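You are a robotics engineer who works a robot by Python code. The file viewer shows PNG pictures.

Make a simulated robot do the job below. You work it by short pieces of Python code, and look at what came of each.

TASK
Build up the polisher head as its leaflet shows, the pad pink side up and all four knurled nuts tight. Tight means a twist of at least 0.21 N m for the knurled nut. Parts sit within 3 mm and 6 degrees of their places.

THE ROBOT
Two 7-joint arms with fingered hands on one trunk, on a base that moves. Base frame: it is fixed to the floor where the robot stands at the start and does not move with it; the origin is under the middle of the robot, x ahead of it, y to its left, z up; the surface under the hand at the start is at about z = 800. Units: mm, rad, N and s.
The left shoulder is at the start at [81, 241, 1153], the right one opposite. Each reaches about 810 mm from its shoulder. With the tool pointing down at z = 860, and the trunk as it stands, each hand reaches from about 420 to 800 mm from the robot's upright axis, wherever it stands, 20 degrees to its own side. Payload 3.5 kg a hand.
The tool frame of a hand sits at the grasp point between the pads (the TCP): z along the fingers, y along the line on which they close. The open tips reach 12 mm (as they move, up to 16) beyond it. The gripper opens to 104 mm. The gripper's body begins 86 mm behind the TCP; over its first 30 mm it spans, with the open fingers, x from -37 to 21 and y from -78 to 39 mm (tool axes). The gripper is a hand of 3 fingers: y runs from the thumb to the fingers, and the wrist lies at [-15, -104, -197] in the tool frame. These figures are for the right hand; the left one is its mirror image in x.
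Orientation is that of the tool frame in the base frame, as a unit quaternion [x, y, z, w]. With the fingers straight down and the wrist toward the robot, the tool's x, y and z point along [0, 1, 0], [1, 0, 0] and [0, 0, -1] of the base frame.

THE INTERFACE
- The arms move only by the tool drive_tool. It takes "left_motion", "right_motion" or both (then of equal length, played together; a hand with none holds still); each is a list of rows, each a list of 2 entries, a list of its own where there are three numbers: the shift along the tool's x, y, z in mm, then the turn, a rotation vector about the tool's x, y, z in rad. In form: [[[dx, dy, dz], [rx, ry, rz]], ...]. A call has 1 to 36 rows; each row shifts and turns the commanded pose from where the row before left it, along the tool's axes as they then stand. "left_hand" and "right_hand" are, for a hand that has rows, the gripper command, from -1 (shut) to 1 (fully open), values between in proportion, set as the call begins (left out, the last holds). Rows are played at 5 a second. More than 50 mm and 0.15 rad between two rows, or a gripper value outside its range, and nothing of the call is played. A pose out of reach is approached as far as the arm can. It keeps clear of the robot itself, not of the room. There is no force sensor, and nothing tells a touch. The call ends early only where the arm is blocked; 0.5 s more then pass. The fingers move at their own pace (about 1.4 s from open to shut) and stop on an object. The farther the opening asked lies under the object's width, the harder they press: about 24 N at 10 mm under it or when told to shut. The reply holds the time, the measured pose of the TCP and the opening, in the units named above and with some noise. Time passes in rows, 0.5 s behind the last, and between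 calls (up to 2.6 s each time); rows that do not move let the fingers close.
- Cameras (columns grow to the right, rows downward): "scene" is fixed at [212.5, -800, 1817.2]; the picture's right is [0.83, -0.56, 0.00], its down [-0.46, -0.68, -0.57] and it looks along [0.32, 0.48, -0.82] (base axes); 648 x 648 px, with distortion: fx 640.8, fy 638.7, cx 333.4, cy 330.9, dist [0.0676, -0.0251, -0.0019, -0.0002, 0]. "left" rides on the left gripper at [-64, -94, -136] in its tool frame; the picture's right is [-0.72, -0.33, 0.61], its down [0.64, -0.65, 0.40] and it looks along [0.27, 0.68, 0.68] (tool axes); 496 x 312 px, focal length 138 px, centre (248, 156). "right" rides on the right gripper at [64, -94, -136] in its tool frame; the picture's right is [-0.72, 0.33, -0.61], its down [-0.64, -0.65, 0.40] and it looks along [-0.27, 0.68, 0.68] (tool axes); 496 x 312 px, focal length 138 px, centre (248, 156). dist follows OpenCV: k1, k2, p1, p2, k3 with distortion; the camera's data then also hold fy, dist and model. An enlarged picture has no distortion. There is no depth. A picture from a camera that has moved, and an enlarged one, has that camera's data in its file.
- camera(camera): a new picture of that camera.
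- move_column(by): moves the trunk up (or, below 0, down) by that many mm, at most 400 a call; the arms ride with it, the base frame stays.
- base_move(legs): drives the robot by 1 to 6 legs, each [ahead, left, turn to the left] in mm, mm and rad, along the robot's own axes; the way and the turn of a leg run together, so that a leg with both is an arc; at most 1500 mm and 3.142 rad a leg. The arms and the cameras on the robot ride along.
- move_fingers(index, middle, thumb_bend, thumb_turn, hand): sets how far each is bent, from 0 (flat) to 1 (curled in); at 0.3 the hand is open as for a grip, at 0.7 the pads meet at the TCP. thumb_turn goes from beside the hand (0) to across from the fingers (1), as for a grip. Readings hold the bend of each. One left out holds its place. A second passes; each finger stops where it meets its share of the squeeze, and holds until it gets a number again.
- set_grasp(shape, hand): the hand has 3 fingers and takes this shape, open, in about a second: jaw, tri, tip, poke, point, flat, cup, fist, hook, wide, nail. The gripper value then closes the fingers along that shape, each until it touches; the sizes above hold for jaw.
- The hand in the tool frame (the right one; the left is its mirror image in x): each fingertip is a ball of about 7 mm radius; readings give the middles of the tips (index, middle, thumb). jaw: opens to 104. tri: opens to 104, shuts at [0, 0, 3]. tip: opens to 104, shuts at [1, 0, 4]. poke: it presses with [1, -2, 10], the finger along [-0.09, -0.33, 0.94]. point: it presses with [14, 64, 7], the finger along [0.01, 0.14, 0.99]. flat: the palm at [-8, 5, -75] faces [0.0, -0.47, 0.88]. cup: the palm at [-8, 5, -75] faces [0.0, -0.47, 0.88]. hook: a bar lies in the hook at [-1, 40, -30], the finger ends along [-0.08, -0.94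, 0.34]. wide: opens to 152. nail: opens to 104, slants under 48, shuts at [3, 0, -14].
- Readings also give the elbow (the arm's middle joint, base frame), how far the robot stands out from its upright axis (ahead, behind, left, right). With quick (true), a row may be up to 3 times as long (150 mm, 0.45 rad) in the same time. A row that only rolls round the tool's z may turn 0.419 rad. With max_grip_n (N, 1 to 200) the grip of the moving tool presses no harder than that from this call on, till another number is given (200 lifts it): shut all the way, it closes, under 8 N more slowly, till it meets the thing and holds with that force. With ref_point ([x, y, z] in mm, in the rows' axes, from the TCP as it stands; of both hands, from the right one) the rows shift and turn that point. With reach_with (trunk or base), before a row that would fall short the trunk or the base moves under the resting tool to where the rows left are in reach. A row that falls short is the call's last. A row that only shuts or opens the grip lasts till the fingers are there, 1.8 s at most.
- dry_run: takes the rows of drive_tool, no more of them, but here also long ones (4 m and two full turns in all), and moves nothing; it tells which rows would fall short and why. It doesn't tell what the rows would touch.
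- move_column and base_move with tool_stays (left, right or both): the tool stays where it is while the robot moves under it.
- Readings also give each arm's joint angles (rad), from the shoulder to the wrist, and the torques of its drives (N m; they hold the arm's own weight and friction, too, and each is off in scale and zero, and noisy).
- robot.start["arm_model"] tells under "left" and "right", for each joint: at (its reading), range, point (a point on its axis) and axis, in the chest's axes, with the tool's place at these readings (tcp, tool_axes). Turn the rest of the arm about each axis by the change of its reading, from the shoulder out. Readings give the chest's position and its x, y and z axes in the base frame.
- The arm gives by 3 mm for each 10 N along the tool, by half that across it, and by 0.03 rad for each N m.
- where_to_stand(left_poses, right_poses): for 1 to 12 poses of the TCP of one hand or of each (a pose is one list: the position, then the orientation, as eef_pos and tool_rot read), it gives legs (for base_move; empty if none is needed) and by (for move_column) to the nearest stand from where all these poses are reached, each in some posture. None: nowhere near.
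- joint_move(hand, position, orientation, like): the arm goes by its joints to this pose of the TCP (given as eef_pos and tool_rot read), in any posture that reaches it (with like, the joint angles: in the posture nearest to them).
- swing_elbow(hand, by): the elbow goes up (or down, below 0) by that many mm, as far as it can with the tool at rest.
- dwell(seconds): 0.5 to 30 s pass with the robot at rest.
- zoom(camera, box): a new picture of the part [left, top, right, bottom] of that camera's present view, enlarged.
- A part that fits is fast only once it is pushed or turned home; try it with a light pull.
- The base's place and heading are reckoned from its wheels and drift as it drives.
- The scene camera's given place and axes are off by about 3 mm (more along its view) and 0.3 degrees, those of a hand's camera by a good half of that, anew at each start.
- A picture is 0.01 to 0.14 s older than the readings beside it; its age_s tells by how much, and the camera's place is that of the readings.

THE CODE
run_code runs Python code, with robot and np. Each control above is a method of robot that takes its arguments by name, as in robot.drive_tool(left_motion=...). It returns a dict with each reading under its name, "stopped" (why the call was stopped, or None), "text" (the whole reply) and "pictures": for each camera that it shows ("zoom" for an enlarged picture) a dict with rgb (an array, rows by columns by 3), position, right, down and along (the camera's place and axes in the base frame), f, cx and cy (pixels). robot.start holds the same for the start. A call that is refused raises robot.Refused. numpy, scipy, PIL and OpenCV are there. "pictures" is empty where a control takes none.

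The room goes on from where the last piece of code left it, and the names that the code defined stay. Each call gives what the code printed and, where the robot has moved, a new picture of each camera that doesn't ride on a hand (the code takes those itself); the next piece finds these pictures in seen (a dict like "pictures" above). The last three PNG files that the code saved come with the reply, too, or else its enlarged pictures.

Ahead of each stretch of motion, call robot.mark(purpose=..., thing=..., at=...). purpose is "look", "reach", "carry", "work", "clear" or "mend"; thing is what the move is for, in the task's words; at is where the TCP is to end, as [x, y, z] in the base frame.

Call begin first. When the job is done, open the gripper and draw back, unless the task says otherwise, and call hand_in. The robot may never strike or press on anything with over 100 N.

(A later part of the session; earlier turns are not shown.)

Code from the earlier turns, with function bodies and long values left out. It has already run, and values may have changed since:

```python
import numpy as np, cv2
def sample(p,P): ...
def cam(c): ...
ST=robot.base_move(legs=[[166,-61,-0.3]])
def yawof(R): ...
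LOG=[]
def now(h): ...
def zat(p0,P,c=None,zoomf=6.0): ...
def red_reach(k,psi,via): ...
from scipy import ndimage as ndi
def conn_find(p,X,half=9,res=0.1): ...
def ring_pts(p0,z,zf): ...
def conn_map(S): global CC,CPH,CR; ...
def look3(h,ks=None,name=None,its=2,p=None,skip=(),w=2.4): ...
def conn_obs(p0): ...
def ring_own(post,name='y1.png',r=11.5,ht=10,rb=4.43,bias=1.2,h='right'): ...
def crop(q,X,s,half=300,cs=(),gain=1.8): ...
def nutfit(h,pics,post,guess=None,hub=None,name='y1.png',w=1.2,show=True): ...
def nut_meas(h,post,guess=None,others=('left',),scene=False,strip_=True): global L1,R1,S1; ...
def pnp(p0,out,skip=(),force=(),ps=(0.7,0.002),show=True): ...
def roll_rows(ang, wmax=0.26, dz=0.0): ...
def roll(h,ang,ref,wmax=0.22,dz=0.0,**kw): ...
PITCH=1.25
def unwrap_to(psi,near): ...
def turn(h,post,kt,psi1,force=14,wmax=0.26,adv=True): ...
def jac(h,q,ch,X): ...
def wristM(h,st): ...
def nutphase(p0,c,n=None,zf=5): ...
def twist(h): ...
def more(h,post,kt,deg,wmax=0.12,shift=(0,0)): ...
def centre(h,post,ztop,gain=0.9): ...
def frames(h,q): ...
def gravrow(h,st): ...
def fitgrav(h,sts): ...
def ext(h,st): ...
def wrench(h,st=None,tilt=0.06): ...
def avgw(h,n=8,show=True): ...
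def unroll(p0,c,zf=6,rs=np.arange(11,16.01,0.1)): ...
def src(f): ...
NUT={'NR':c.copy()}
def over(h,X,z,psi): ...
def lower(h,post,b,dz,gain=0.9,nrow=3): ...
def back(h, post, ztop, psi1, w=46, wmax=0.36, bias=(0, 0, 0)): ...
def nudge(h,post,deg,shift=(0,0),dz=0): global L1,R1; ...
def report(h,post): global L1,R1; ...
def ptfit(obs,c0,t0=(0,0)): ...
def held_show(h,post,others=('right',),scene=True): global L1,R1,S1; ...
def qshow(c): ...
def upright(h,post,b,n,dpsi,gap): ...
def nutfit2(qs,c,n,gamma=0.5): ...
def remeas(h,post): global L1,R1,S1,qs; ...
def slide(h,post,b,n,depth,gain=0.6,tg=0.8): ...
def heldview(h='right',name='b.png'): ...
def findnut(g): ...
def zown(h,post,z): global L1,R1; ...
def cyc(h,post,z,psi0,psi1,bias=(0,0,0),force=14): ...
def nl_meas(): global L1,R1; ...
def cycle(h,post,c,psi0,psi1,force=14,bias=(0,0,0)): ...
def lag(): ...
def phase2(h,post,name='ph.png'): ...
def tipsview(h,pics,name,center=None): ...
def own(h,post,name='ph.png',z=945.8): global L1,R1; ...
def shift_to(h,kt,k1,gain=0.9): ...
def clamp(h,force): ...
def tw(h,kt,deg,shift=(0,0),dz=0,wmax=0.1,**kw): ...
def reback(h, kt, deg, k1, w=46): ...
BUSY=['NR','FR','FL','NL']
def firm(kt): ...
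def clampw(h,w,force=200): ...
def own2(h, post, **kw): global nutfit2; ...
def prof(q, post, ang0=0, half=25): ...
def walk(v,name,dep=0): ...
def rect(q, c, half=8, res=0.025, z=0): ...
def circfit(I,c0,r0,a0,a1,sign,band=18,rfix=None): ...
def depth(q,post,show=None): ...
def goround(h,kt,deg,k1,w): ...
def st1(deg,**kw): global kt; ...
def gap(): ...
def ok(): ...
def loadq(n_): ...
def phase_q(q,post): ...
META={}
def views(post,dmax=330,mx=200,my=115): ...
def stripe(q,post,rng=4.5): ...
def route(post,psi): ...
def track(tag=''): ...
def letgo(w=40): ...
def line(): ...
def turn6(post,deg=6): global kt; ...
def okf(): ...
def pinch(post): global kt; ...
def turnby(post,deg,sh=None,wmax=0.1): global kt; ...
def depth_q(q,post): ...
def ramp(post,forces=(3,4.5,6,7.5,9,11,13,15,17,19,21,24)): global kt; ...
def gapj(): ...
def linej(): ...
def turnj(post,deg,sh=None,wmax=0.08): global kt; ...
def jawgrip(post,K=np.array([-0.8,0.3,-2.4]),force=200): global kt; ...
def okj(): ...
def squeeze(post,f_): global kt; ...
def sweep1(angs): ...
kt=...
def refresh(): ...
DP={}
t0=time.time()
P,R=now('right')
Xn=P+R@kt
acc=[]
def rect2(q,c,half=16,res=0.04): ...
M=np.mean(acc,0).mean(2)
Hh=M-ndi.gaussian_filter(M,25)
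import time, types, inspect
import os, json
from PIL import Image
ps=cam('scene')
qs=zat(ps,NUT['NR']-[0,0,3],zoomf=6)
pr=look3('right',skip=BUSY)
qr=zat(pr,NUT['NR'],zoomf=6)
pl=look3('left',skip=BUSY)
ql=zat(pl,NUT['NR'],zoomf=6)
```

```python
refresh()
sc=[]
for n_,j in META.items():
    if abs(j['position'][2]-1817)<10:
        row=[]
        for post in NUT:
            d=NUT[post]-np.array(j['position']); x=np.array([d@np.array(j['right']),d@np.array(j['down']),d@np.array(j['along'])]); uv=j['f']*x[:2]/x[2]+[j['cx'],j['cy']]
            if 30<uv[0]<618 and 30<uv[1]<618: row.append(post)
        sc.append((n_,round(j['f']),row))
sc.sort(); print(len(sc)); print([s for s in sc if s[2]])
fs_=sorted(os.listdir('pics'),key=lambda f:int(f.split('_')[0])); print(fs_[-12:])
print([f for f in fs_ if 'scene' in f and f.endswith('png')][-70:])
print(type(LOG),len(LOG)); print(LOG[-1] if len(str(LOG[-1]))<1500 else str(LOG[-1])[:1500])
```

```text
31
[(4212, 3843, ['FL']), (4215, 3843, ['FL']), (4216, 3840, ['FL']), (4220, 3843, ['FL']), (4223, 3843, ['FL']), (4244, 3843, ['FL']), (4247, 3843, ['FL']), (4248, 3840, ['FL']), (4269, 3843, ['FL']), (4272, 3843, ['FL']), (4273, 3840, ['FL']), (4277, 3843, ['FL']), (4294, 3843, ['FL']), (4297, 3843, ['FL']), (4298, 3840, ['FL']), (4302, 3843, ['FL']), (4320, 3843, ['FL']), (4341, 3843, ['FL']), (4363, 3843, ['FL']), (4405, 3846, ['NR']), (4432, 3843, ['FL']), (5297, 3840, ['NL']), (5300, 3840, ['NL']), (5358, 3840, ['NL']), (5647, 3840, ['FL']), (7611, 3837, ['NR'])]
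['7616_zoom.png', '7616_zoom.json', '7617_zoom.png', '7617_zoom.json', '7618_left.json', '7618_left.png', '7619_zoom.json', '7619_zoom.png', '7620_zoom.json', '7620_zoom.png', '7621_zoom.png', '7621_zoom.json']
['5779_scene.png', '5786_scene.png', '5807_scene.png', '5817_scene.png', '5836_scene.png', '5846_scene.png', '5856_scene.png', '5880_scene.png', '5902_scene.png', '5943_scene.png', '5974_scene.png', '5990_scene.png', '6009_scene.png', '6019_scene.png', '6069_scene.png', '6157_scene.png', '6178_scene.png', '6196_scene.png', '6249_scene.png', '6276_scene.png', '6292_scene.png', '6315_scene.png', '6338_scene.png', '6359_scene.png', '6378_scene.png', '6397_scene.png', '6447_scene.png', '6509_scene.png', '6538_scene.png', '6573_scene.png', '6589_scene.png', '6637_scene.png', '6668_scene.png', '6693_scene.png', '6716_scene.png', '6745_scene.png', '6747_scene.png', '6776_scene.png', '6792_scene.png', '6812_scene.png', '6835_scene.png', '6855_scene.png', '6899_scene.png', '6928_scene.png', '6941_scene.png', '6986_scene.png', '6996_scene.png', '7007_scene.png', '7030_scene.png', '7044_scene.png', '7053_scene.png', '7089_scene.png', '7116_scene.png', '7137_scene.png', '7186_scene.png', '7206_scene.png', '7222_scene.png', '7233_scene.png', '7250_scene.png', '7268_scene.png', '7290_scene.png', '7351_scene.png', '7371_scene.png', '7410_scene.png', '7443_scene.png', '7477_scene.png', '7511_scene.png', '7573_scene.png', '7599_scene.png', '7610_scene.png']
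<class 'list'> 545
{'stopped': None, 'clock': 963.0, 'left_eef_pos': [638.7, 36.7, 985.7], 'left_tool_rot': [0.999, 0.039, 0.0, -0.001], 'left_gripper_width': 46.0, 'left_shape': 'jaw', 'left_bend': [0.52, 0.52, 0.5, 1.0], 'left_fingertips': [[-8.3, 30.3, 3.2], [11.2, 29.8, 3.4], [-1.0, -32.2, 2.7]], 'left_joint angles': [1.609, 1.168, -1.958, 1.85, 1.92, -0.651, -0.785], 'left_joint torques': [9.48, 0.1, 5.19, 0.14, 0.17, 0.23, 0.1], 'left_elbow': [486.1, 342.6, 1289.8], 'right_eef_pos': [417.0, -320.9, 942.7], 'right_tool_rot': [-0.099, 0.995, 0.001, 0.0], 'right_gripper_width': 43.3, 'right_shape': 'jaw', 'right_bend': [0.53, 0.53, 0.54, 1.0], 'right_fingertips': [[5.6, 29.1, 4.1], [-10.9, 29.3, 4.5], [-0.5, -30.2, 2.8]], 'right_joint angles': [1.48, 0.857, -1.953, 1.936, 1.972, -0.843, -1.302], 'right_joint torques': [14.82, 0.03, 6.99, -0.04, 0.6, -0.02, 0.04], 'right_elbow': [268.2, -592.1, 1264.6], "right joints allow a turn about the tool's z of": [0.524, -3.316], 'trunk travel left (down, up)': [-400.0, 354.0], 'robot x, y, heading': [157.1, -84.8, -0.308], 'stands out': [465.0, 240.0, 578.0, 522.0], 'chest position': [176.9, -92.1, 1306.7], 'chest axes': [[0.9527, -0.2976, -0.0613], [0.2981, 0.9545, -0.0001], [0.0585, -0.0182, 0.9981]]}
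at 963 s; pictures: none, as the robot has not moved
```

```python
from scipy.spatial.transform import Rotation as Rot
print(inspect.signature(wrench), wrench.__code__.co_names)
ST_keep=dict(ST)
def wr_of(L):
    ST.clear(); ST.update(L)
    try: return wrench('right')[0]
    finally: ST.clear(); ST.update(ST_keep)
def near(P):
    k=min(NUT,key=lambda k:np.linalg.norm(NUT[k][:2]-np.array(P[:2]))); return k
for i,L in enumerate(LOG):
    if L['clock']<770: continue
    t=np.array(L['right_fingertips']); w=wr_of(L); R=Rot.from_quat(L['right_tool_rot']).as_matrix()
    print(i,L['clock'],near(L['right_eef_pos']),L['right_shape'],'z%.1f'%L['right_eef_pos'][2],'yaw%.1f'%yawof(R),'w%.1f'%L['right_gripper_width'],'I',t[0].tolist(),'M',t[1].tolist(),'T',t[2].tolist(),'F',w[[0,1,2]].round(1).tolist(),'T%.2f'%w[5])
```

```text
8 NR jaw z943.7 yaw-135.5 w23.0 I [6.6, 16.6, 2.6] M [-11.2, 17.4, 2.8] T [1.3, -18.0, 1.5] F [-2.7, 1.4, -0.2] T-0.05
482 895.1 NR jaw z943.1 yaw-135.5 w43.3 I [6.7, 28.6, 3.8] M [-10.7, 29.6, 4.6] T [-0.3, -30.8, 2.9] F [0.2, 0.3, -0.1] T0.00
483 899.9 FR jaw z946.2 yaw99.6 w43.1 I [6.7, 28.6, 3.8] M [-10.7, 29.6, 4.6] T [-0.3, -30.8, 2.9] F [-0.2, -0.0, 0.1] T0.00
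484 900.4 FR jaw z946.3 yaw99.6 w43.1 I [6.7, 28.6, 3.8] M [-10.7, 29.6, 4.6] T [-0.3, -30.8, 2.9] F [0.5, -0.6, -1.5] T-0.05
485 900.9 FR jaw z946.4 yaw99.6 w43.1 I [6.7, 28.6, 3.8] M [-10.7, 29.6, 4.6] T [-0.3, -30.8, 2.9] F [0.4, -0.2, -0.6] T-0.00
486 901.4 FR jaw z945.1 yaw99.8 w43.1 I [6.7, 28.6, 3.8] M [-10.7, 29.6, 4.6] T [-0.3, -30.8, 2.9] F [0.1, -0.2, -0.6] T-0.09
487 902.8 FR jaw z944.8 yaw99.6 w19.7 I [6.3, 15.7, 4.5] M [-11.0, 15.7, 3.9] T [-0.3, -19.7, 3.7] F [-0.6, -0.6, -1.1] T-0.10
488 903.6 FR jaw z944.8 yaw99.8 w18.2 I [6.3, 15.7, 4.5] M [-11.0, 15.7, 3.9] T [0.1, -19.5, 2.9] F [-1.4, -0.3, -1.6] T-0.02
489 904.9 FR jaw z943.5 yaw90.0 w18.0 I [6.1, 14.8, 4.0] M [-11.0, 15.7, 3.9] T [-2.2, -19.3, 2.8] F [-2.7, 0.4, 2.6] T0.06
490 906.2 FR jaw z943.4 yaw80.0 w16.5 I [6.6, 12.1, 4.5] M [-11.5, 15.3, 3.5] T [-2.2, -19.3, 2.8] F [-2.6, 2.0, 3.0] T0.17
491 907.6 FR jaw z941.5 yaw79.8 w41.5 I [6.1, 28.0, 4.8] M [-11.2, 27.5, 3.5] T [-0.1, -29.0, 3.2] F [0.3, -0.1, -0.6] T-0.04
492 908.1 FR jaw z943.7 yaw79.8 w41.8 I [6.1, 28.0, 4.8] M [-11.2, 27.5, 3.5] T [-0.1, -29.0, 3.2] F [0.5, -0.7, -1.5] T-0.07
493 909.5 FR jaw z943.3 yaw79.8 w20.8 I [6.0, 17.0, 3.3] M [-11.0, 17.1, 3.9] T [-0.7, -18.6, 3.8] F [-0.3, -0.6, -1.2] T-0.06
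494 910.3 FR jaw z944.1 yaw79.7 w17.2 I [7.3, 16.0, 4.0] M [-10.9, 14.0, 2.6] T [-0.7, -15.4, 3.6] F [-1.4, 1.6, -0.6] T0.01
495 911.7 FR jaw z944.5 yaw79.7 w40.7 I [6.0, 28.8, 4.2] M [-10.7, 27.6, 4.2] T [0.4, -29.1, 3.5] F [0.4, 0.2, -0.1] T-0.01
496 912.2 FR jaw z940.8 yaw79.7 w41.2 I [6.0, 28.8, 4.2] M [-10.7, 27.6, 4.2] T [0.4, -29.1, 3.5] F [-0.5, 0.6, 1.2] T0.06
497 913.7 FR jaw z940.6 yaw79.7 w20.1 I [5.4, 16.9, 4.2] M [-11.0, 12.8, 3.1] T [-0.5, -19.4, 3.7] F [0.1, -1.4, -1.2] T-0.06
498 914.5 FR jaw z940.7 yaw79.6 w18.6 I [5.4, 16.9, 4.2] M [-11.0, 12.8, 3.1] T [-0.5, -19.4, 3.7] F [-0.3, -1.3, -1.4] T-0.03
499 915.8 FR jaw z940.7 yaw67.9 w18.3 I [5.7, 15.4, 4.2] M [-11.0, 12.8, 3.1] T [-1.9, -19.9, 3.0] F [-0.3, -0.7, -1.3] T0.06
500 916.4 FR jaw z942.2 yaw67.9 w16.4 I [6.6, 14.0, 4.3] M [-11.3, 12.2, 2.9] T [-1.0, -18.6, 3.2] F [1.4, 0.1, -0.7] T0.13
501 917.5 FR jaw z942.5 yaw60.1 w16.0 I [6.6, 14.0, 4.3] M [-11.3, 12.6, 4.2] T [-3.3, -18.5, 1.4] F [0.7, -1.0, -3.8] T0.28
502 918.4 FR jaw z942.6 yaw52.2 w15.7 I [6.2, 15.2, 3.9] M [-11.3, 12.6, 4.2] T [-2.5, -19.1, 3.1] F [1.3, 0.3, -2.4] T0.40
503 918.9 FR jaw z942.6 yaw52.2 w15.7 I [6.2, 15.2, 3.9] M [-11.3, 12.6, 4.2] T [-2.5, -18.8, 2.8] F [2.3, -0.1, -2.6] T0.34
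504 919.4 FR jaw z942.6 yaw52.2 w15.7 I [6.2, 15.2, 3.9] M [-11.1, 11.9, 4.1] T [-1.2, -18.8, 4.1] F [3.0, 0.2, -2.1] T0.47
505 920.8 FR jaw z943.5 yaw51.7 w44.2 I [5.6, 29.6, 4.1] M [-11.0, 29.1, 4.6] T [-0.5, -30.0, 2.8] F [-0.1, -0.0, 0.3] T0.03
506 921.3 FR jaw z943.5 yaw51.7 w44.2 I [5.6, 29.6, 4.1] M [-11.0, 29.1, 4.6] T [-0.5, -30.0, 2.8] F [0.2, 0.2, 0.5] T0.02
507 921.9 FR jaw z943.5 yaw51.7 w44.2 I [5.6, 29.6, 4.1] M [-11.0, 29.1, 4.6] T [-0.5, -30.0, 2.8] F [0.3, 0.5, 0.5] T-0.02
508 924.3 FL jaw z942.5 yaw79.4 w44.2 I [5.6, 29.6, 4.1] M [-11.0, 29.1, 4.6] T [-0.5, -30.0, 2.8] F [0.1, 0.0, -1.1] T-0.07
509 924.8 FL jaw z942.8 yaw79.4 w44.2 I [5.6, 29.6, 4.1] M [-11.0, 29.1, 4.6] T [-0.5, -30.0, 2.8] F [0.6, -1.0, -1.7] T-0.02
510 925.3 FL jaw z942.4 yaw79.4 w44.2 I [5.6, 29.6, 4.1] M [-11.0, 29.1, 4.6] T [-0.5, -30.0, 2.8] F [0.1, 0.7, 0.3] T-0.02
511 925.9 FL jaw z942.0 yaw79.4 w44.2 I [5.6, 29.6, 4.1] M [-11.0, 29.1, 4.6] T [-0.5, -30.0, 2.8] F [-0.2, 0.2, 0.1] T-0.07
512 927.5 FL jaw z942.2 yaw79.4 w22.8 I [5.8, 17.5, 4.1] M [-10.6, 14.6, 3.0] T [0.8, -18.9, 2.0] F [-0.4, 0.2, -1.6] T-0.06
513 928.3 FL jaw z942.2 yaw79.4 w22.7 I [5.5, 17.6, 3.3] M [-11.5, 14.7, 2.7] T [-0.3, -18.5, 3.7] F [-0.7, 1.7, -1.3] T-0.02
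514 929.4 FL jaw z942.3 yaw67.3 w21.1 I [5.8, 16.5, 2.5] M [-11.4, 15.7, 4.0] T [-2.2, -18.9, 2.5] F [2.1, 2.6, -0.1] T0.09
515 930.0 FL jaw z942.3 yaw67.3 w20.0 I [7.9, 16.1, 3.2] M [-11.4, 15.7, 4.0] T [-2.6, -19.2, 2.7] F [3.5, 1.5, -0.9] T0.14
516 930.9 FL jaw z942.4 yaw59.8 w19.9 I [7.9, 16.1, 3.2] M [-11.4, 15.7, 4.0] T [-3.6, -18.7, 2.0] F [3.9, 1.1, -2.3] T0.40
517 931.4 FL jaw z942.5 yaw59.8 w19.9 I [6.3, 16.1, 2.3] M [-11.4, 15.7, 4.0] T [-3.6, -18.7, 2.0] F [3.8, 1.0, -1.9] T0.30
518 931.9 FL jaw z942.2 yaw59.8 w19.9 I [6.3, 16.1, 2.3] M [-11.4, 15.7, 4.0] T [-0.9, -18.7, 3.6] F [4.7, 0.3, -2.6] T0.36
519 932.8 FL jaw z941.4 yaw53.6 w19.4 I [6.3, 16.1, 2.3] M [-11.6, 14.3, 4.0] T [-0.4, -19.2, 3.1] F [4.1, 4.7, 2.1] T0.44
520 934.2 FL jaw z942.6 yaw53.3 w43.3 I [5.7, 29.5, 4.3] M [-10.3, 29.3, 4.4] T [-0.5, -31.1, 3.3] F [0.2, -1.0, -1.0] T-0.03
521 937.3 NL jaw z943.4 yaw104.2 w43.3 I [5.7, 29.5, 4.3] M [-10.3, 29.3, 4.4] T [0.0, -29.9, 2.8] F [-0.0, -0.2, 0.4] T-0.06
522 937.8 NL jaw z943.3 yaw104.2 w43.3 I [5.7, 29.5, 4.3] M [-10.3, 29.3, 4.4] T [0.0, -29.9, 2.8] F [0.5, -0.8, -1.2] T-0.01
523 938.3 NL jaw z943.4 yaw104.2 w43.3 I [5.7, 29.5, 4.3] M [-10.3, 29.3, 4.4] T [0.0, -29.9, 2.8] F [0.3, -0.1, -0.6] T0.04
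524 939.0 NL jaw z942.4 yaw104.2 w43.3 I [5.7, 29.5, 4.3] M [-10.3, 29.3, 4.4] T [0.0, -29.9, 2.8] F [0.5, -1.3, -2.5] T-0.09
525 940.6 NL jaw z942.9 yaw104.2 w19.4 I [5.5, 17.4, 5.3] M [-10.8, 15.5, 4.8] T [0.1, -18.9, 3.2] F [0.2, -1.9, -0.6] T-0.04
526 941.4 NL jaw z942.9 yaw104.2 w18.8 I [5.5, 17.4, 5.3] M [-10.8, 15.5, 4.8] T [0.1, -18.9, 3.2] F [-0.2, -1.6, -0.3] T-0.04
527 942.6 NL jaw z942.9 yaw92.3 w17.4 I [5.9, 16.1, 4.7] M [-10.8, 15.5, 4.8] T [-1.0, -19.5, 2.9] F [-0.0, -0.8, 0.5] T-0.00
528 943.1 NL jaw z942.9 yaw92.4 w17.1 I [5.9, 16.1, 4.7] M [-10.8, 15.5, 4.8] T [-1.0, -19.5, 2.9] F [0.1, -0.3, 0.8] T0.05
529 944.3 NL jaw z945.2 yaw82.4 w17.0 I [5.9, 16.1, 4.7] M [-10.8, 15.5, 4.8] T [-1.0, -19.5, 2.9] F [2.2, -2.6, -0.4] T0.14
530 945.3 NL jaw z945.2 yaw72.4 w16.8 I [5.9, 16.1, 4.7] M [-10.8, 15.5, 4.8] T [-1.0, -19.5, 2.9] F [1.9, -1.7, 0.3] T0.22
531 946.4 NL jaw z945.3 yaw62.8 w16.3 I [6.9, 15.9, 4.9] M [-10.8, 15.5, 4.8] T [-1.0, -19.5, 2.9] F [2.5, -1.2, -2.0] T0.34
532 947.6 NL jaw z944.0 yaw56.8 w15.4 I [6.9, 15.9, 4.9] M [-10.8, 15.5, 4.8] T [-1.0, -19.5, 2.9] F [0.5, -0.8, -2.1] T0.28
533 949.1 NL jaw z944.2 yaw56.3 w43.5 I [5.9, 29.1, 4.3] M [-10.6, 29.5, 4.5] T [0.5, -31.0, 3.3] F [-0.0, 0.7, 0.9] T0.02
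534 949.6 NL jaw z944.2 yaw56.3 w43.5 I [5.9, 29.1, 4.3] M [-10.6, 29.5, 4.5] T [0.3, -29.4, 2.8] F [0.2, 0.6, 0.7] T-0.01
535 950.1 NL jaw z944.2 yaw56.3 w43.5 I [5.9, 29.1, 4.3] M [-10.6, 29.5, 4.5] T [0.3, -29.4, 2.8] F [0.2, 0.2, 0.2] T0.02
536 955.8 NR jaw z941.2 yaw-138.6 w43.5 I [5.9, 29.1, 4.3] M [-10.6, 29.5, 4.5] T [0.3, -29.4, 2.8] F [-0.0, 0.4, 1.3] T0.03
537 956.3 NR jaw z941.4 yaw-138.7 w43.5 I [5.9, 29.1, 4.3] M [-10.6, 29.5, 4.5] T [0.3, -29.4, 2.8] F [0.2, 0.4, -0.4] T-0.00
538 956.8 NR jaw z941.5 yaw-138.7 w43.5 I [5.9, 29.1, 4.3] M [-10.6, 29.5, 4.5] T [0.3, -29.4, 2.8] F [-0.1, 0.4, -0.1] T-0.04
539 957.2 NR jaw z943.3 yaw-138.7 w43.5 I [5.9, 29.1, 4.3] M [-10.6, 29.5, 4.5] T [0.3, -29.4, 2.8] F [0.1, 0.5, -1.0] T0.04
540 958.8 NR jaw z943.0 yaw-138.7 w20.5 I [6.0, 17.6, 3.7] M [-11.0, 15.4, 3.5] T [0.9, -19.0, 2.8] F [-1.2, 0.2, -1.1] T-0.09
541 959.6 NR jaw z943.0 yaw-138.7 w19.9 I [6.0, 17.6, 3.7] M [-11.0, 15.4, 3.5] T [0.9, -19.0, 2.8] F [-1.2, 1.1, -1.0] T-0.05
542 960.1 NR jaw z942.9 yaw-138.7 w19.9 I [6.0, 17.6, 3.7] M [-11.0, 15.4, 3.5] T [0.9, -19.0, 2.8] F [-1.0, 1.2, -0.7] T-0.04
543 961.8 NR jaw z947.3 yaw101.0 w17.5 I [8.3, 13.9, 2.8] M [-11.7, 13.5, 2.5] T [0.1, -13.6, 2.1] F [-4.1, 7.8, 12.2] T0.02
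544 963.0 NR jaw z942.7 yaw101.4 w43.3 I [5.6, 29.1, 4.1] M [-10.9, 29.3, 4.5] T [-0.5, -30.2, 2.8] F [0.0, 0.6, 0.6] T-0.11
at 963 s; pictures: none, as the robot has not moved
```

```python
def show_log(a,b):
    last=None
    for i,L in enumerate(LOG):
        if not(a<=L['clock']<b): continue
        t=np.array(L['right_fingertips']); w=wr_of(L); R=Rot.from_quat(L['right_tool_rot']).as_matrix()
        op=L['right_gripper_width']>30
        if op and last: continue
        last=op
        print(L['clock'],near(L['right_eef_pos']),L['right_shape'],'z%.1f'%L['right_eef_pos'][2],'y%.0f'%yawof(R),'w%.1f'%L['right_gripper_width'],'I%.0f,%.1f,%.1f M%.0f,%.1f,%.1f T%.0f,%.1f,%.1f'%tuple(t.ravel()),'F%.0f,%.0f,%.0f'%tuple(w[:3]),'T%.2f'%w[5])
show_log(740,896)
```

```text
764.4 FL jaw z940.9 y80 w31.5 I6,24.8,3.7 M-10,23.9,3.5 T0,-25.3,3.3 F-0,-0,-0 T-0.02
767.0 FL jaw z946.6 y80 w11.4 I8,12.7,4.7 M-11,10.6,5.0 T0,-19.4,3.8 F-3,2,10 T-0.00
781.6 FL jaw z940.8 y27 w41.3 I6,27.5,4.2 M-11,27.5,4.1 T-0,-28.9,2.8 F0,-0,-1 T0.05
784.7 FL jaw z947.9 y26 w5.5 I6,12.5,5.8 M-12,8.6,5.9 T-0,-19.3,4.0 F5,-3,13 T-0.05
786.6 FL jaw z953.7 y26 w0.0 I10,-1.0,1.0 M-13,0.1,0.2 T-0,11.7,-4.7 F18,8,25 T0.11
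787.7 FL jaw z961.6 y27 w18.6 I6,19.3,4.7 M-11,17.2,4.3 T1,-18.5,3.3 F-0,-0,-1 T-0.03
788.6 FL tip z961.9 y27 w102.5 I1,57.6,1.4 M-10,-4.5,-42.2 T0,-57.9,2.3 F-0,-1,-1 T-0.02
793.4 FL tip z941.9 y72 w23.0 I0,17.6,2.9 M-9,-3.0,-56.7 T0,-19.4,2.8 F0,2,-3 T-0.04
793.9 FL tip z942.0 y72 w22.5 I-0,16.7,3.9 M-9,-1.8,-59.3 T0,-19.4,2.8 F0,3,-2 T0.05
795.0 FL tip z942.4 y62 w21.2 I1,17.3,3.3 M-9,-1.8,-59.3 T-2,-18.7,2.7 F0,0,-4 T0.06
795.8 FL tip z942.1 y62 w22.2 I1,17.3,3.3 M-8,-2.0,-58.1 T-1,-18.1,2.9 F1,1,-5 T0.15
796.9 FL tip z946.0 y52 w18.5 I3,12.9,2.8 M-9,-2.3,-58.2 T-2,-17.4,2.7 F-1,2,5 T-0.07
799.7 FL tip z941.9 y69 w35.4 I-0,25.2,4.4 M-8,-4.6,-47.9 T-0,-25.1,2.6 F0,-0,-1 T-0.06
802.5 FL tip z944.3 y69 w18.5 I1,13.0,3.0 M-8,-2.9,-49.9 T0,-17.1,2.4 F1,-1,4 T-0.01
803.1 FL tip z943.9 y69 w18.2 I1,14.1,4.3 M-8,-3.1,-55.0 T0,-18.1,2.8 F1,-1,4 T0.02
803.6 FL tip z943.6 y69 w20.0 I0,14.8,3.0 M-9,-5.2,-54.1 T0,-18.1,2.8 F2,-1,3 T-0.01
804.1 FL tip z943.4 y69 w17.8 I-0,14.5,3.6 M-8,-2.5,-57.1 T0,-17.2,3.2 F1,1,5 T-0.04
804.7 FL tip z943.4 y69 w17.8 I-0,14.5,3.6 M-8,-3.3,-55.8 T0,-17.6,3.6 F1,-0,2 T-0.00
805.2 FL tip z943.1 y69 w18.2 I-0,14.5,3.6 M-8,-3.1,-53.3 T0,-17.6,3.6 F0,0,2 T-0.02
806.9 FL tip z941.1 y64 w34.2 I-0,24.4,4.6 M-10,-4.8,-47.1 T0,-24.8,3.1 F-0,-1,-1 T0.09
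808.3 FL tip z941.5 y64 w23.7 I3,17.0,4.1 M-9,-3.2,-52.6 T0,-19.8,2.6 F2,1,-1 T0.05
809.0 FL tip z941.4 y64 w23.9 I6,17.1,4.2 M-9,-3.0,-58.2 T-3,-18.1,2.5 F2,1,-1 T0.10
809.9 FL tip z941.3 y58 w22.5 I2,17.0,2.8 M-9,-2.2,-58.4 T1,-18.1,3.1 F1,-1,-1 T0.12
810.8 FL tip z941.4 y52 w22.4 I2,17.0,2.8 M-9,-2.2,-58.4 T1,-18.1,3.1 F1,2,-3 T0.23
812.5 FL tip z942.3 y46 w23.4 I4,16.9,3.3 M-9,-2.2,-58.4 T1,-17.8,2.8 F4,1,-3 T0.15
813.6 FL tip z942.5 y40 w23.7 I6,16.4,3.3 M-9,-2.2,-58.4 T1,-17.7,2.5 F4,2,-4 T0.17
814.1 FL tip z942.3 y40 w21.2 I1,17.5,4.5 M-9,-2.2,-58.4 T2,-17.8,2.9 F3,2,-4 T0.19
814.6 FL tip z942.3 y40 w22.7 I5,17.1,4.3 M-9,-2.2,-58.4 T4,-17.7,3.4 F6,2,-3 T0.13
815.5 FL tip z942.3 y34 w22.2 I5,17.1,4.3 M-9,-2.2,-58.4 T2,-18.8,3.2 F5,1,-3 T0.30
816.4 FL tip z942.2 y28 w22.7 I5,17.1,4.3 M-9,-2.2,-58.4 T4,-17.4,2.8 F5,2,-3 T0.29
817.3 FL tip z942.4 y22 w22.7 I5,17.1,4.3 M-9,-2.2,-58.4 T2,-17.4,2.8 F5,2,-5 T0.33
818.3 FL tip z942.7 y16 w19.4 I-0,14.0,2.5 M-9,-2.2,-58.4 T0,-14.8,1.9 F-4,-1,-5 T0.17
818.8 FL tip z942.9 y16 w19.2 I-0,14.0,2.5 M-9,-2.2,-58.4 T0,-14.8,1.9 F-5,0,-4 T0.03
819.3 FL tip z943.0 y16 w18.6 I-0,14.0,2.5 M-9,-2.2,-58.4 T0,-16.2,3.9 F-4,-1,-5 T0.06
821.1 FL tip z943.7 y16 w46.5 I0,29.7,5.1 M-9,-3.6,-48.5 T0,-32.1,2.5 F0,0,0 T0.00
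828.8 NL tip z945.0 y74 w22.3 I1,13.3,3.5 M-8,-3.2,-48.0 T1,-19.1,2.0 F1,-2,10 T-0.08
829.9 NL tip z941.2 y74 w40.0 I0,27.0,4.3 M-9,-3.7,-47.1 T1,-28.7,3.0 F-0,0,0 T0.05
833.4 NL tip z942.6 y70 w18.5 I1,12.5,4.2 M-8,-2.1,-54.1 T-1,-16.1,2.6 F-1,-2,3 T0.04
834.8 NL tip z942.0 y70 w40.2 I-0,27.2,4.3 M-9,-3.5,-48.0 T0,-28.4,3.2 F0,-0,-1 T-0.02
838.3 NL tip z942.5 y84 w22.6 I0,17.8,3.8 M-9,-4.5,-50.8 T-0,-19.6,3.1 F0,-2,-1 T-0.02
839.0 NL tip z942.6 y84 w20.8 I-1,16.7,3.8 M-8,-2.4,-57.1 T-0,-19.4,3.2 F-0,0,1 T-0.01
839.7 NL tip z942.5 y84 w20.4 I1,14.7,3.2 M-8,-2.1,-59.2 T1,-15.5,2.5 F1,-2,2 T-0.01
841.1 NL tip z943.1 y84 w37.9 I0,25.0,4.1 M-8,-4.6,-47.9 T1,-26.2,2.6 F0,0,-0 T-0.02
843.9 NL tip z944.5 y102 w21.7 I2,12.9,2.4 M-9,-3.8,-48.6 T-2,-13.4,0.9 F11,-2,7 T-0.00
845.0 NL tip z941.0 y103 w34.9 I-0,25.0,3.6 M-9,-4.2,-47.1 T0,-26.1,3.2 F0,-1,-1 T-0.02
847.7 NL tip z943.9 y163 w19.8 I-0,16.0,3.3 M-9,-3.4,-56.5 T1,-15.8,3.1 F-0,-2,-1 T0.02
849.3 NL tip z942.4 y163 w37.0 I-0,25.2,4.2 M-9,-3.2,-47.5 T0,-25.7,2.3 F0,-0,-1 T-0.03
851.2 NL tip z940.8 y162 w25.5 I2,16.9,2.6 M-9,-4.1,-52.0 T0,-19.2,2.1 F2,1,-3 T-0.09
852.2 NL tip z941.1 y162 w23.1 I1,16.6,2.7 M-8,-2.1,-58.3 T-1,-19.3,2.9 F-0,0,-3 T0.01
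854.1 NL tip z941.9 y117 w19.2 I-0,13.8,2.3 M-8,-2.1,-58.3 T3,-16.4,2.0 F1,2,-0 T0.16
855.6 NL tip z943.0 y117 w36.8 I0,25.0,4.1 M-9,-4.4,-47.4 T1,-25.4,2.5 F0,-0,-1 T-0.03
861.3 NR tip z941.8 y112 w20.9 I3,11.8,2.0 M-8,-3.3,-53.0 T-7,-11.6,0.8 F9,-1,1 T0.11
862.7 NR tip z942.5 y112 w36.6 I0,24.8,4.0 M-8,-3.1,-46.8 T-1,-24.6,3.0 F0,0,-0 T-0.01
864.2 NR tip z942.6 y112 w24.7 I0,17.5,2.9 M-8,-2.0,-51.7 T0,-20.2,2.9 F1,0,-1 T0.05
864.8 NR tip z942.5 y112 w24.5 I0,14.9,2.9 M-8,-2.8,-54.6 T-1,-18.8,2.5 F1,1,0 T-0.02
865.6 NR tip z942.6 y112 w21.9 I-0,13.9,2.4 M-8,-1.8,-57.6 T-0,-17.2,1.8 F1,-0,-0 T0.01
867.1 NR tip z942.5 y112 w33.4 I-0,24.9,4.0 M-8,-4.1,-48.1 T-1,-25.9,3.0 F0,0,0 T-0.04
877.0 NR jaw z944.3 y139 w19.6 I6,15.6,4.5 M-11,13.4,4.6 T-0,-21.6,2.7 F0,-1,-0 T-0.06
878.4 NR jaw z945.6 y129 w11.7 I7,12.3,4.5 M-11,9.8,1.5 T-6,-14.0,1.7 F3,1,3 T0.00
879.8 NR jaw z942.8 y129 w40.8 I7,28.2,4.0 M-12,28.8,3.3 T0,-29.2,3.0 F-0,-0,-1 T0.01
882.8 NR jaw z943.8 y-136 w17.3 I6,15.1,4.1 M-11,14.5,3.1 T-0,-17.1,3.3 F1,0,0 T0.02
884.1 NR jaw z943.7 y-136 w40.8 I7,27.9,4.3 M-11,27.6,4.0 T-1,-29.0,3.4 F-0,-0,-1 T0.02
886.0 NR jaw z944.2 y-136 w20.9 I6,19.3,3.6 M-11,13.9,4.1 T0,-22.5,2.7 F-0,-1,-0 T0.01
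886.9 NR jaw z944.0 y-136 w18.9 I6,16.4,4.4 M-11,13.6,2.4 T-1,-19.3,3.6 F2,0,-3 T0.06
888.8 NR jaw z943.5 y164 w17.2 I5,15.1,3.7 M-11,12.9,3.3 T-1,-19.3,3.6 F4,1,-1 T0.12
889.8 NR jaw z945.0 y155 w12.0 I8,11.5,3.1 M-10,8.8,2.7 T-4,-14.2,2.6 F8,0,1 T0.06
891.2 NR jaw z943.4 y155 w42.3 I6,28.2,4.0 M-11,27.9,4.5 T0,-30.2,3.0 F0,0,-0 T-0.02
893.8 NR jaw z943.7 y-136 w23.0 I7,16.6,2.6 M-11,17.4,2.8 T1,-18.0,1.5 F-3,1,-0 T-0.05
895.1 NR jaw z943.1 y-136 w43.3 I7,28.6,3.8 M-11,29.6,4.6 T-0,-30.8,2.9 F0,0,-0 T0.00
at 963 s; pictures: none, as the robot has not moved
```

```python
import cv2
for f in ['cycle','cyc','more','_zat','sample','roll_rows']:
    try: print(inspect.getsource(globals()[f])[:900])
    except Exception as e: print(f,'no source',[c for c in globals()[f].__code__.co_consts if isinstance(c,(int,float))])
t0=time.time(); NOWQ=[zat(pr,NUT['NR'],zoomf=6) for _ in range(16)]; print(time.time()-t0)
print([ (q['cx'],q['cy']) for q in NOWQ[:4]])
A_=np.mean([q['rgb'].astype(float) for q in NOWQ],0); S_=np.std([q['rgb'].astype(float) for q in NOWQ],0)
print('noise',S_.mean())
c1=A_[156-36:156+36,248-36:248+36]; c2=A_[156-85:156+90,248-95:248+70]
im1=cv2.resize(np.clip(255*(c1/255)**0.6,0,255).astype(np.uint8),None,fx=12,fy=12,interpolation=cv2.INTER_NEAREST); Image.fromarray(im1).save('a.png')
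im2=cv2.resize(np.clip((c2-20)*4,0,255).astype(np.uint8),None,fx=5,fy=5,interpolation=cv2.INTER_CUBIC); Image.fromarray(im2).save('b.png')
print(np.round(A_[158,225:272,1]).astype(int).tolist())
```

```text
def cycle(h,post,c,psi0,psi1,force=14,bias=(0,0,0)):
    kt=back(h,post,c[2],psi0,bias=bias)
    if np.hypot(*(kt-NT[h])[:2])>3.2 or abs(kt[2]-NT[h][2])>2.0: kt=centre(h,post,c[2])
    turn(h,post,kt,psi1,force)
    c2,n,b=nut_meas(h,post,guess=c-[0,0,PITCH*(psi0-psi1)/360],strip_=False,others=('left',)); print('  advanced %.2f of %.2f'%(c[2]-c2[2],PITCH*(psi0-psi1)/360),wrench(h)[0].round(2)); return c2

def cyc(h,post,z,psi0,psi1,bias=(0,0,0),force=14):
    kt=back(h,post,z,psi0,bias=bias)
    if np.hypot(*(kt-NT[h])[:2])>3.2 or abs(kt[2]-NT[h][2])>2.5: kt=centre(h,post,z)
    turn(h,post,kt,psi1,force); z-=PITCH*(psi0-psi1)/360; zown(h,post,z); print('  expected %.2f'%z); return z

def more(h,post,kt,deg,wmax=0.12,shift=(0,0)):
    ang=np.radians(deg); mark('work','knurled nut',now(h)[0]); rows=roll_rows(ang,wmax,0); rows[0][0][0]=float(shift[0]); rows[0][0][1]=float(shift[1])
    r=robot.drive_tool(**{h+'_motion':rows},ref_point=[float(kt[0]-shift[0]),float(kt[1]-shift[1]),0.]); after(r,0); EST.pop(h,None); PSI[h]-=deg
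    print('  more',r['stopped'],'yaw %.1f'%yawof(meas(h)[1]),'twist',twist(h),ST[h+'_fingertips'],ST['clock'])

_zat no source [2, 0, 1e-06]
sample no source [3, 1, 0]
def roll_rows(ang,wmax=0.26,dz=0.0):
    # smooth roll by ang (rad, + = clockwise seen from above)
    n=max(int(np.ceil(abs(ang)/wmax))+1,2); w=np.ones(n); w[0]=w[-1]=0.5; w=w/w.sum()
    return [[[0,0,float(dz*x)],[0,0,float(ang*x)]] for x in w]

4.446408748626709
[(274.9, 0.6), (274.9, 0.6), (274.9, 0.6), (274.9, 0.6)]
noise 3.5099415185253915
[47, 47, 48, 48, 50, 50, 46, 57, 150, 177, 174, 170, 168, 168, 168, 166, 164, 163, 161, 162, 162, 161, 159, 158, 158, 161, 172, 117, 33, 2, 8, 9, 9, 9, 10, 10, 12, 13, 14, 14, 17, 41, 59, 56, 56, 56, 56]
at 963 s; pictures: a.png, b.png
```

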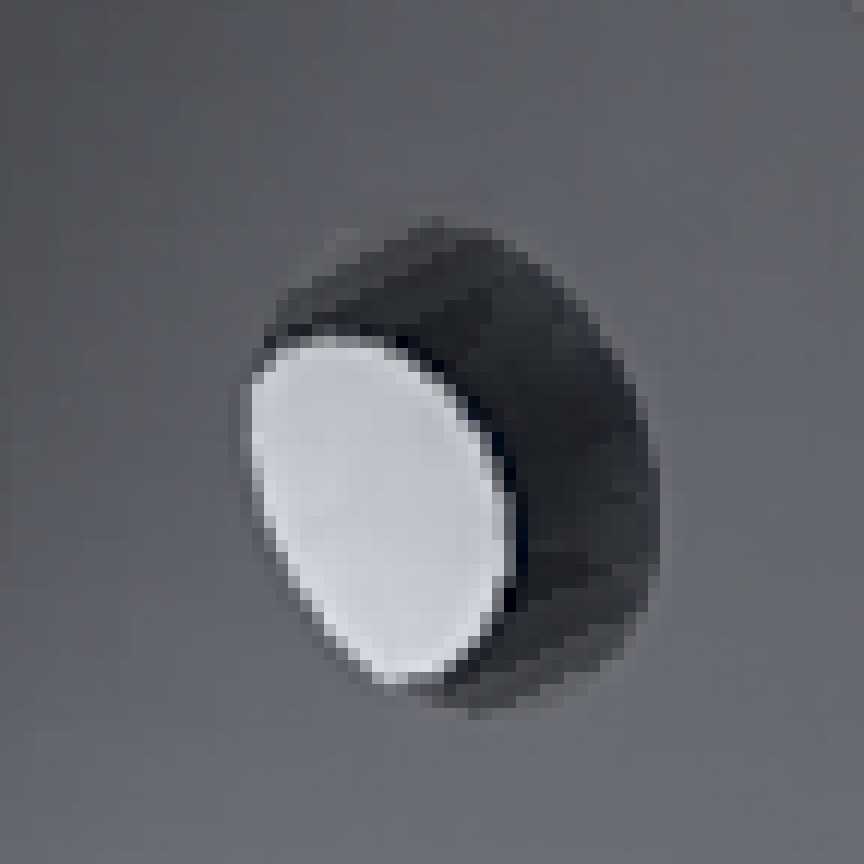

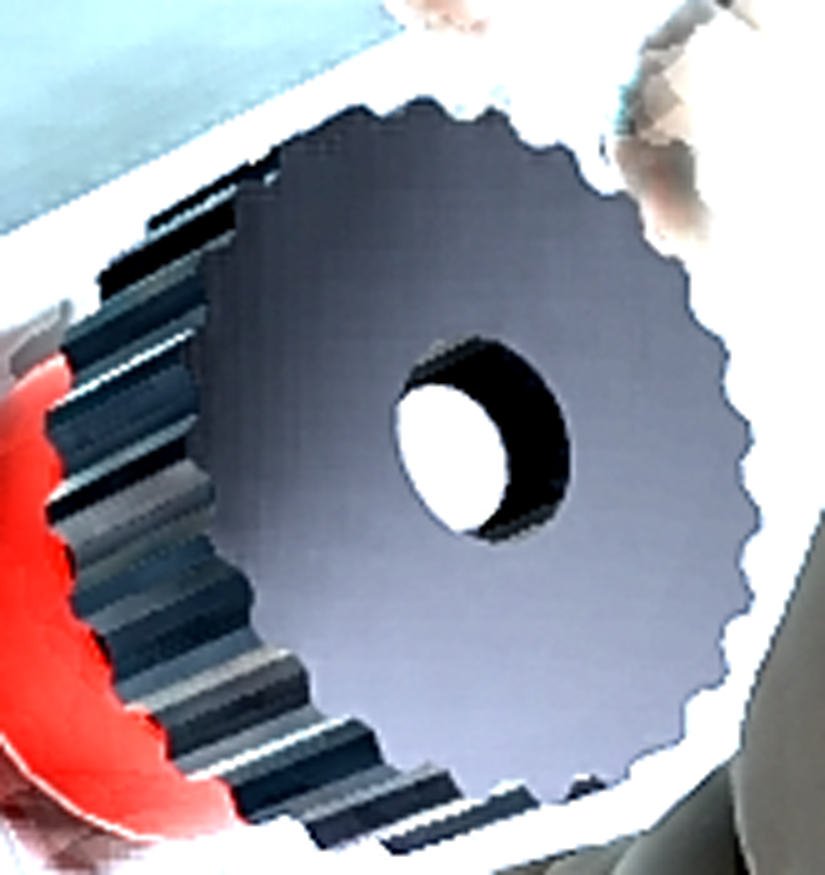

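```python
print('PITCH',PITCH)
rng_=np.random.default_rng(0); t0=time.time()
NOWJ=[zat(pr,NUT['NR']+np.r_[rng_.uniform(-4,4,2),0],zoomf=6) for _ in range(60)]; print(time.time()-t0,[ (q['cx'],q['cy']) for q in NOWJ[:5]])
cc,n,e=nutfit2([NOWJ[0]],NUT['NR'].copy(),np.array([0,0,1.])); print(cc,n,e)
def avgsample(qs,P): return np.mean([sample(q,P) for q in qs],0)
g=np.arange(-7,7,0.02); d=cc-NOWJ[0]['position']; u=np.r_[d[:2]/np.linalg.norm(d[:2]),0]; v=np.cross(u,[0,0,1.]); A,B=np.meshgrid(g,-g)
I=avgsample(NOWJ,cc+A.reshape(-1,1)*v+B.reshape(-1,1)*u).reshape(len(g),len(g),3)
Image.fromarray(np.clip(I*4,0,255).astype(np.uint8)).save('a.png')
a0=np.arctan2(d[1],d[0]); a=a0+np.radians(np.arange(-100,100,0.2)); zs_=np.arange(0.6,-6,-0.02)
A,Zz=np.meshgrid(a,zs_); Uw=avgsample(NOWJ,cc+np.c_[4.3*np.cos(A.ravel()),4.3*np.sin(A.ravel()),Zz.ravel()]).reshape(len(zs_),len(a),3)
Image.fromarray(np.clip(Uw*5,0,255).astype(np.uint8)).save('b.png')
```

```text
PITCH 1.25
24.316859483718872 [(274.9, -11.3), (298.8, 0.6), (262.9, 0.6), (268.9, 0.6), (268.9, 6.6)]
[ 418.5885593  -319.12218578  945.47382508] [-0.0138636  -0.03423199  0.99931775] 0.09573201183021363
at 963 s; pictures: a.png, b.png
```

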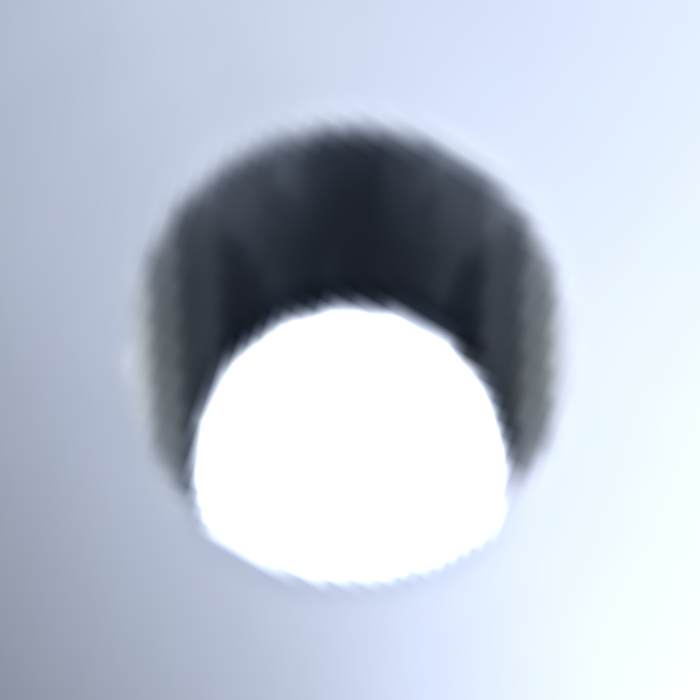

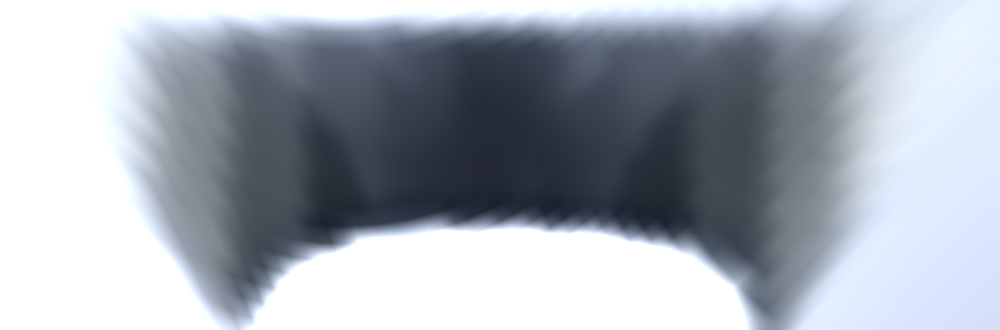

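```python
refresh()
def campos(L):
    R=Rot.from_quat(L['right_tool_rot']).as_matrix(); return np.array(L['right_eef_pos'])+R@np.array([64,-94,-136.]),R@np.array([-0.27,0.68,0.68])
CP=np.array([np.r_[campos(L)[0],campos(L)[1]*100] for L in LOG]); CK=np.array([L['clock'] for L in LOG])
rows_=[]
for n_ in sorted(META):
    j=META[n_]
    if j['f']<800 or j['f']>900: continue
    for post in NUT:
        d=NUT[post]-np.array(j['position']); x=np.array([d@np.array(j['right']),d@np.array(j['down']),d@np.array(j['along'])])
        if x[2]<=0: continue
        uv=j['f']*x[:2]/x[2]+[j['cx'],j['cy']]
        if abs(uv[0]-248)<110 and abs(uv[1]-156)<80: rows_.append((n_,post,np.linalg.norm(d)))
print(len(rows_))
near_=[r_ for r_ in rows_ if r_[2]<200 and r_[0]<7605]
# match to my readings, going backwards in time
idx=len(LOG)-1; TAB=[]
for n_,post,dd in near_[::-1]:
    j=META[n_]; x=np.r_[j['position'],np.array(j['along'])*100]; e_=np.linalg.norm(CP-x,axis=1)
    lo=max(0,idx-25); cand_=[(e_[i]+0.02*(idx-i),i) for i in range(lo,idx+1)]
    s_,i=min(cand_)
    if s_<6: idx=i; TAB.append((n_,post,CK[i],LOG[i]['right_gripper_width'],round(e_[i],1)))
    else: TAB.append((n_,post,None,None,round(s_,1)))
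TAB=TAB[::-1]
print([t for t in TAB if t[0]>6300])
print('far views',[(n_,p,int(dd)) for n_,p,dd in rows_ if dd>=200 and p=='NR' and 6300<n_<7625])
```

```text
669
[(6304, 'FL', np.float64(787.7), 18.6, np.float64(1.0)), (6314, 'FL', np.float64(787.7), 18.6, np.float64(1.0)), (6335, 'FL', np.float64(791.1), 41.7, np.float64(1.0)), (6357, 'FL', np.float64(793.9), 22.5, np.float64(1.3)), (6377, 'FL', np.float64(795.8), 22.2, np.float64(3.4)), (6396, 'FL', np.float64(796.9), 18.5, np.float64(1.3)), (6418, 'FL', np.float64(800.2), 35.4, np.float64(1.4)), (6442, 'FL', np.float64(800.2), 35.4, np.float64(1.3)), (6443, 'FL', np.float64(800.2), 35.4, np.float64(1.3)), (6445, 'NL', np.float64(800.2), 35.4, np.float64(1.3)), (6446, 'NL', np.float64(800.2), 35.4, np.float64(1.3)), (6467, 'NL', np.float64(800.2), 35.4, np.float64(1.3)), (6487, 'FL', np.float64(800.2), 35.4, np.float64(1.3)), (6508, 'FL', np.float64(805.2), 18.2, np.float64(1.4)), (6537, 'FL', np.float64(805.2), 18.2, np.float64(2.1)), (6557, 'FL', np.float64(805.2), 18.2, np.float64(2.1)), (6572, 'FL', np.float64(806.9), 34.2, np.float64(1.6)), (6588, 'FL', np.float64(808.3), 23.7, np.float64(2.4)), (6604, 'FL', np.float64(808.3), 23.7, np.float64(2.4)), (6619, 'FL', np.float64(809.9), 22.5, np.float64(1.2)), (6636, 'FL', np.float64(810.8), 22.4, np.float64(1.5)), (6652, 'FL', np.float64(812.5), 23.4, np.float64(3.5)), (6665, 'FL', np.float64(814.1), 21.2, np.float64(1.6)), (6681, 'FL', np.float64(815.5), 22.2, np.float64(2.5)), (6692, 'FL', np.float64(816.4), 22.7, np.float64(1.1)), (6704, 'FL', np.float64(817.3), 22.7, np.float64(2.0)), (6713, 'FL', np.float64(818.3), 19.4, np.float64(1.9)), (6727, 'FL', np.float64(822.6), 46.1, np.float64(1.2)), (6743, 'FL', np.float64(822.6), 46.1, np.float64(1.2)), (6744, 'FL',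 np.float64(822.6), 46.1, np.float64(1.2)), (6758, 'NL', np.float64(827.7), 46.1, np.float64(1.2)), (6775, 'NL', np.float64(827.7), 46.1, np.float64(1.2)), (6791, 'NL', np.float64(829.9), 40.0, np.float64(0.8)), (6801, 'NL', np.float64(831.6), 36.5, np.float64(1.9)), (6811, 'NL', np.float64(831.6), 36.5, np.float64(1.1)), (6821, 'NL', np.float64(836.7), 31.9, np.float64(2.1)), (6834, 'NL', np.float64(836.7), 31.9, np.float64(1.2)), (6844, 'NL', np.float64(845.0), 34.9, np.float64(1.2)), (6854, 'NL', np.float64(845.0), 34.9, np.float64(1.4)), (6878, 'NL', np.float64(849.3), 37.0, np.float64(2.3)), (6898, 'NL', np.float64(849.3), 37.0, np.float64(2.3)), (6927, 'NL', np.float64(851.2), 25.5, np.float64(1.6)), (6940, 'NL', np.float64(855.6), 36.8, np.float64(2.1)), (6952, 'NL', np.float64(855.6), 36.8, np.float64(2.1)), (6956, 'NL', np.float64(855.6), 36.8, np.float64(2.1)), (6968, 'NR', np.float64(858.1), 41.5, np.float64(1.3)), (6985, 'NR', np.float64(858.1), 41.5, np.float64(1.3)), (6995, 'NR', np.float64(858.6), 41.5, np.float64(1.7)), (7006, 'NR', np.float64(858.6), 41.5, np.float64(1.7)), (7015, 'NR', np.float64(869.3), 91.8, np.float64(2.1)), (7027, 'NR', np.float64(873.9), 45.3, np.float64(1.3)), (7043, 'NR', np.float64(875.5), 45.6, np.float64(1.3)), (7052, 'NR', np.float64(879.8), 40.8, np.float64(1.4)), (7068, 'NR', np.float64(882.8), 17.3, np.float64(1.8)), (7081, 'NR', np.float64(882.8), 17.3, np.float64(1.8)), (7102, 'NR', np.float64(884.1), 40.8, np.float64(2.7)), (7115, 'NR', np.float64(884.1), 40.8, np.float64(2.6)), (7125, 'NR', np.float64(888.8), 17.2, np.float64(1.4)), (7136, 'NR', np.float64(891.2), 42.3, np.float64(2.1)), (7148, 'NR', np.float64(891.2), 42.3, np.float64(2.1)), (7162, 'NR', np.float64(895.1), 43.3, np.float64(1.7)), (7177, 'NR', np.float64(895.1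), 43.3, np.float64(1.7)), (7194, 'FR', np.float64(900.4), 43.1, np.float64(1.7)), (7205, 'FR', np.float64(901.4), 43.1, np.float64(2.9)), (7213, 'FR', np.float64(904.9), 18.0, np.float64(2.1)), (7221, 'FR', np.float64(906.2), 16.5, np.float64(3.6)), (7232, 'FR', np.float64(906.2), 16.5, np.float64(0.9)), (7242, 'FR', np.float64(914.5), 18.6, np.float64(1.4)), (7249, 'FR', np.float64(915.8), 18.3, np.float64(1.7)), (7258, 'FR', np.float64(917.5), 16.0, np.float64(2.2)), (7267, 'FR', np.float64(918.4), 15.7, np.float64(1.8)), (7279, 'FR', np.float64(918.4), 15.7, np.float64(1.2)), (7309, 'FL', np.float64(925.3), 44.2, np.float64(1.6)), (7332, 'FL', np.float64(925.9), 44.2, np.float64(2.4)), (7350, 'FL', np.float64(929.4), 21.1, np.float64(2.1)), (7368, 'FL', np.float64(931.9), 19.9, np.float64(2.6)), (7386, 'FL', np.float64(932.8), 19.4, np.float64(0.6)), (7401, 'FL', np.float64(934.2), 43.3, np.float64(2.0)), (7420, 'NL', np.float64(937.8), 43.3, np.float64(0.9)), (7433, 'NL', np.float64(941.4), 18.8, np.float64(2.7)), (7442, 'NL', np.float64(942.6), 17.4, np.float64(1.5)), (7453, 'NL', np.float64(944.3), 17.0, np.float64(2.1)), (7464, 'NL', np.float64(945.3), 16.8, np.float64(2.8)), (7476, 'NL', np.float64(946.4), 16.3, np.float64(1.7)), (7487, 'NL', np.float64(947.6), 15.4, np.float64(2.0)), (7498, 'NL', np.float64(949.1), 43.5, np.float64(1.9)), (7524, 'NR', np.float64(956.8), 43.5, np.float64(0.7)), (7546, 'NR', np.float64(956.8), 43.5, np.float64(0.7)), (7560, 'NR', np.float64(956.8), 43.5, np.float64(1.3)), (7572, 'NR', np.float64(959.6), 19.9, np.float64(1.2)), (7582, 'NR', np.float64(963.0), 43.3, np.float64(1.7)), (7591, 'NR', np.float64(963.0), 43.3, np.float64(1.7)), (7600, 'NR', np.float64(963.0), 43.3, np.float64(1.7)), (7601, 'NR', np.float64(963.0), 43.3,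 np.float64(1.7)), (7602, 'NR', np.float64(963.0), 43.3, np.float64(1.7))]
far views [(6763, 'NR', 500), (6904, 'NR', 500), (6973, 'NR', 500), (7086, 'NR', 500), (7182, 'NR', 500), (7286, 'NR', 500), (7406, 'NR', 500), (7505, 'NR', 500), (7531, 'NR', 500), (7596, 'NR', 501), (7621, 'NR', 501)]
at 963 s; pictures: none, as the robot has not moved
```

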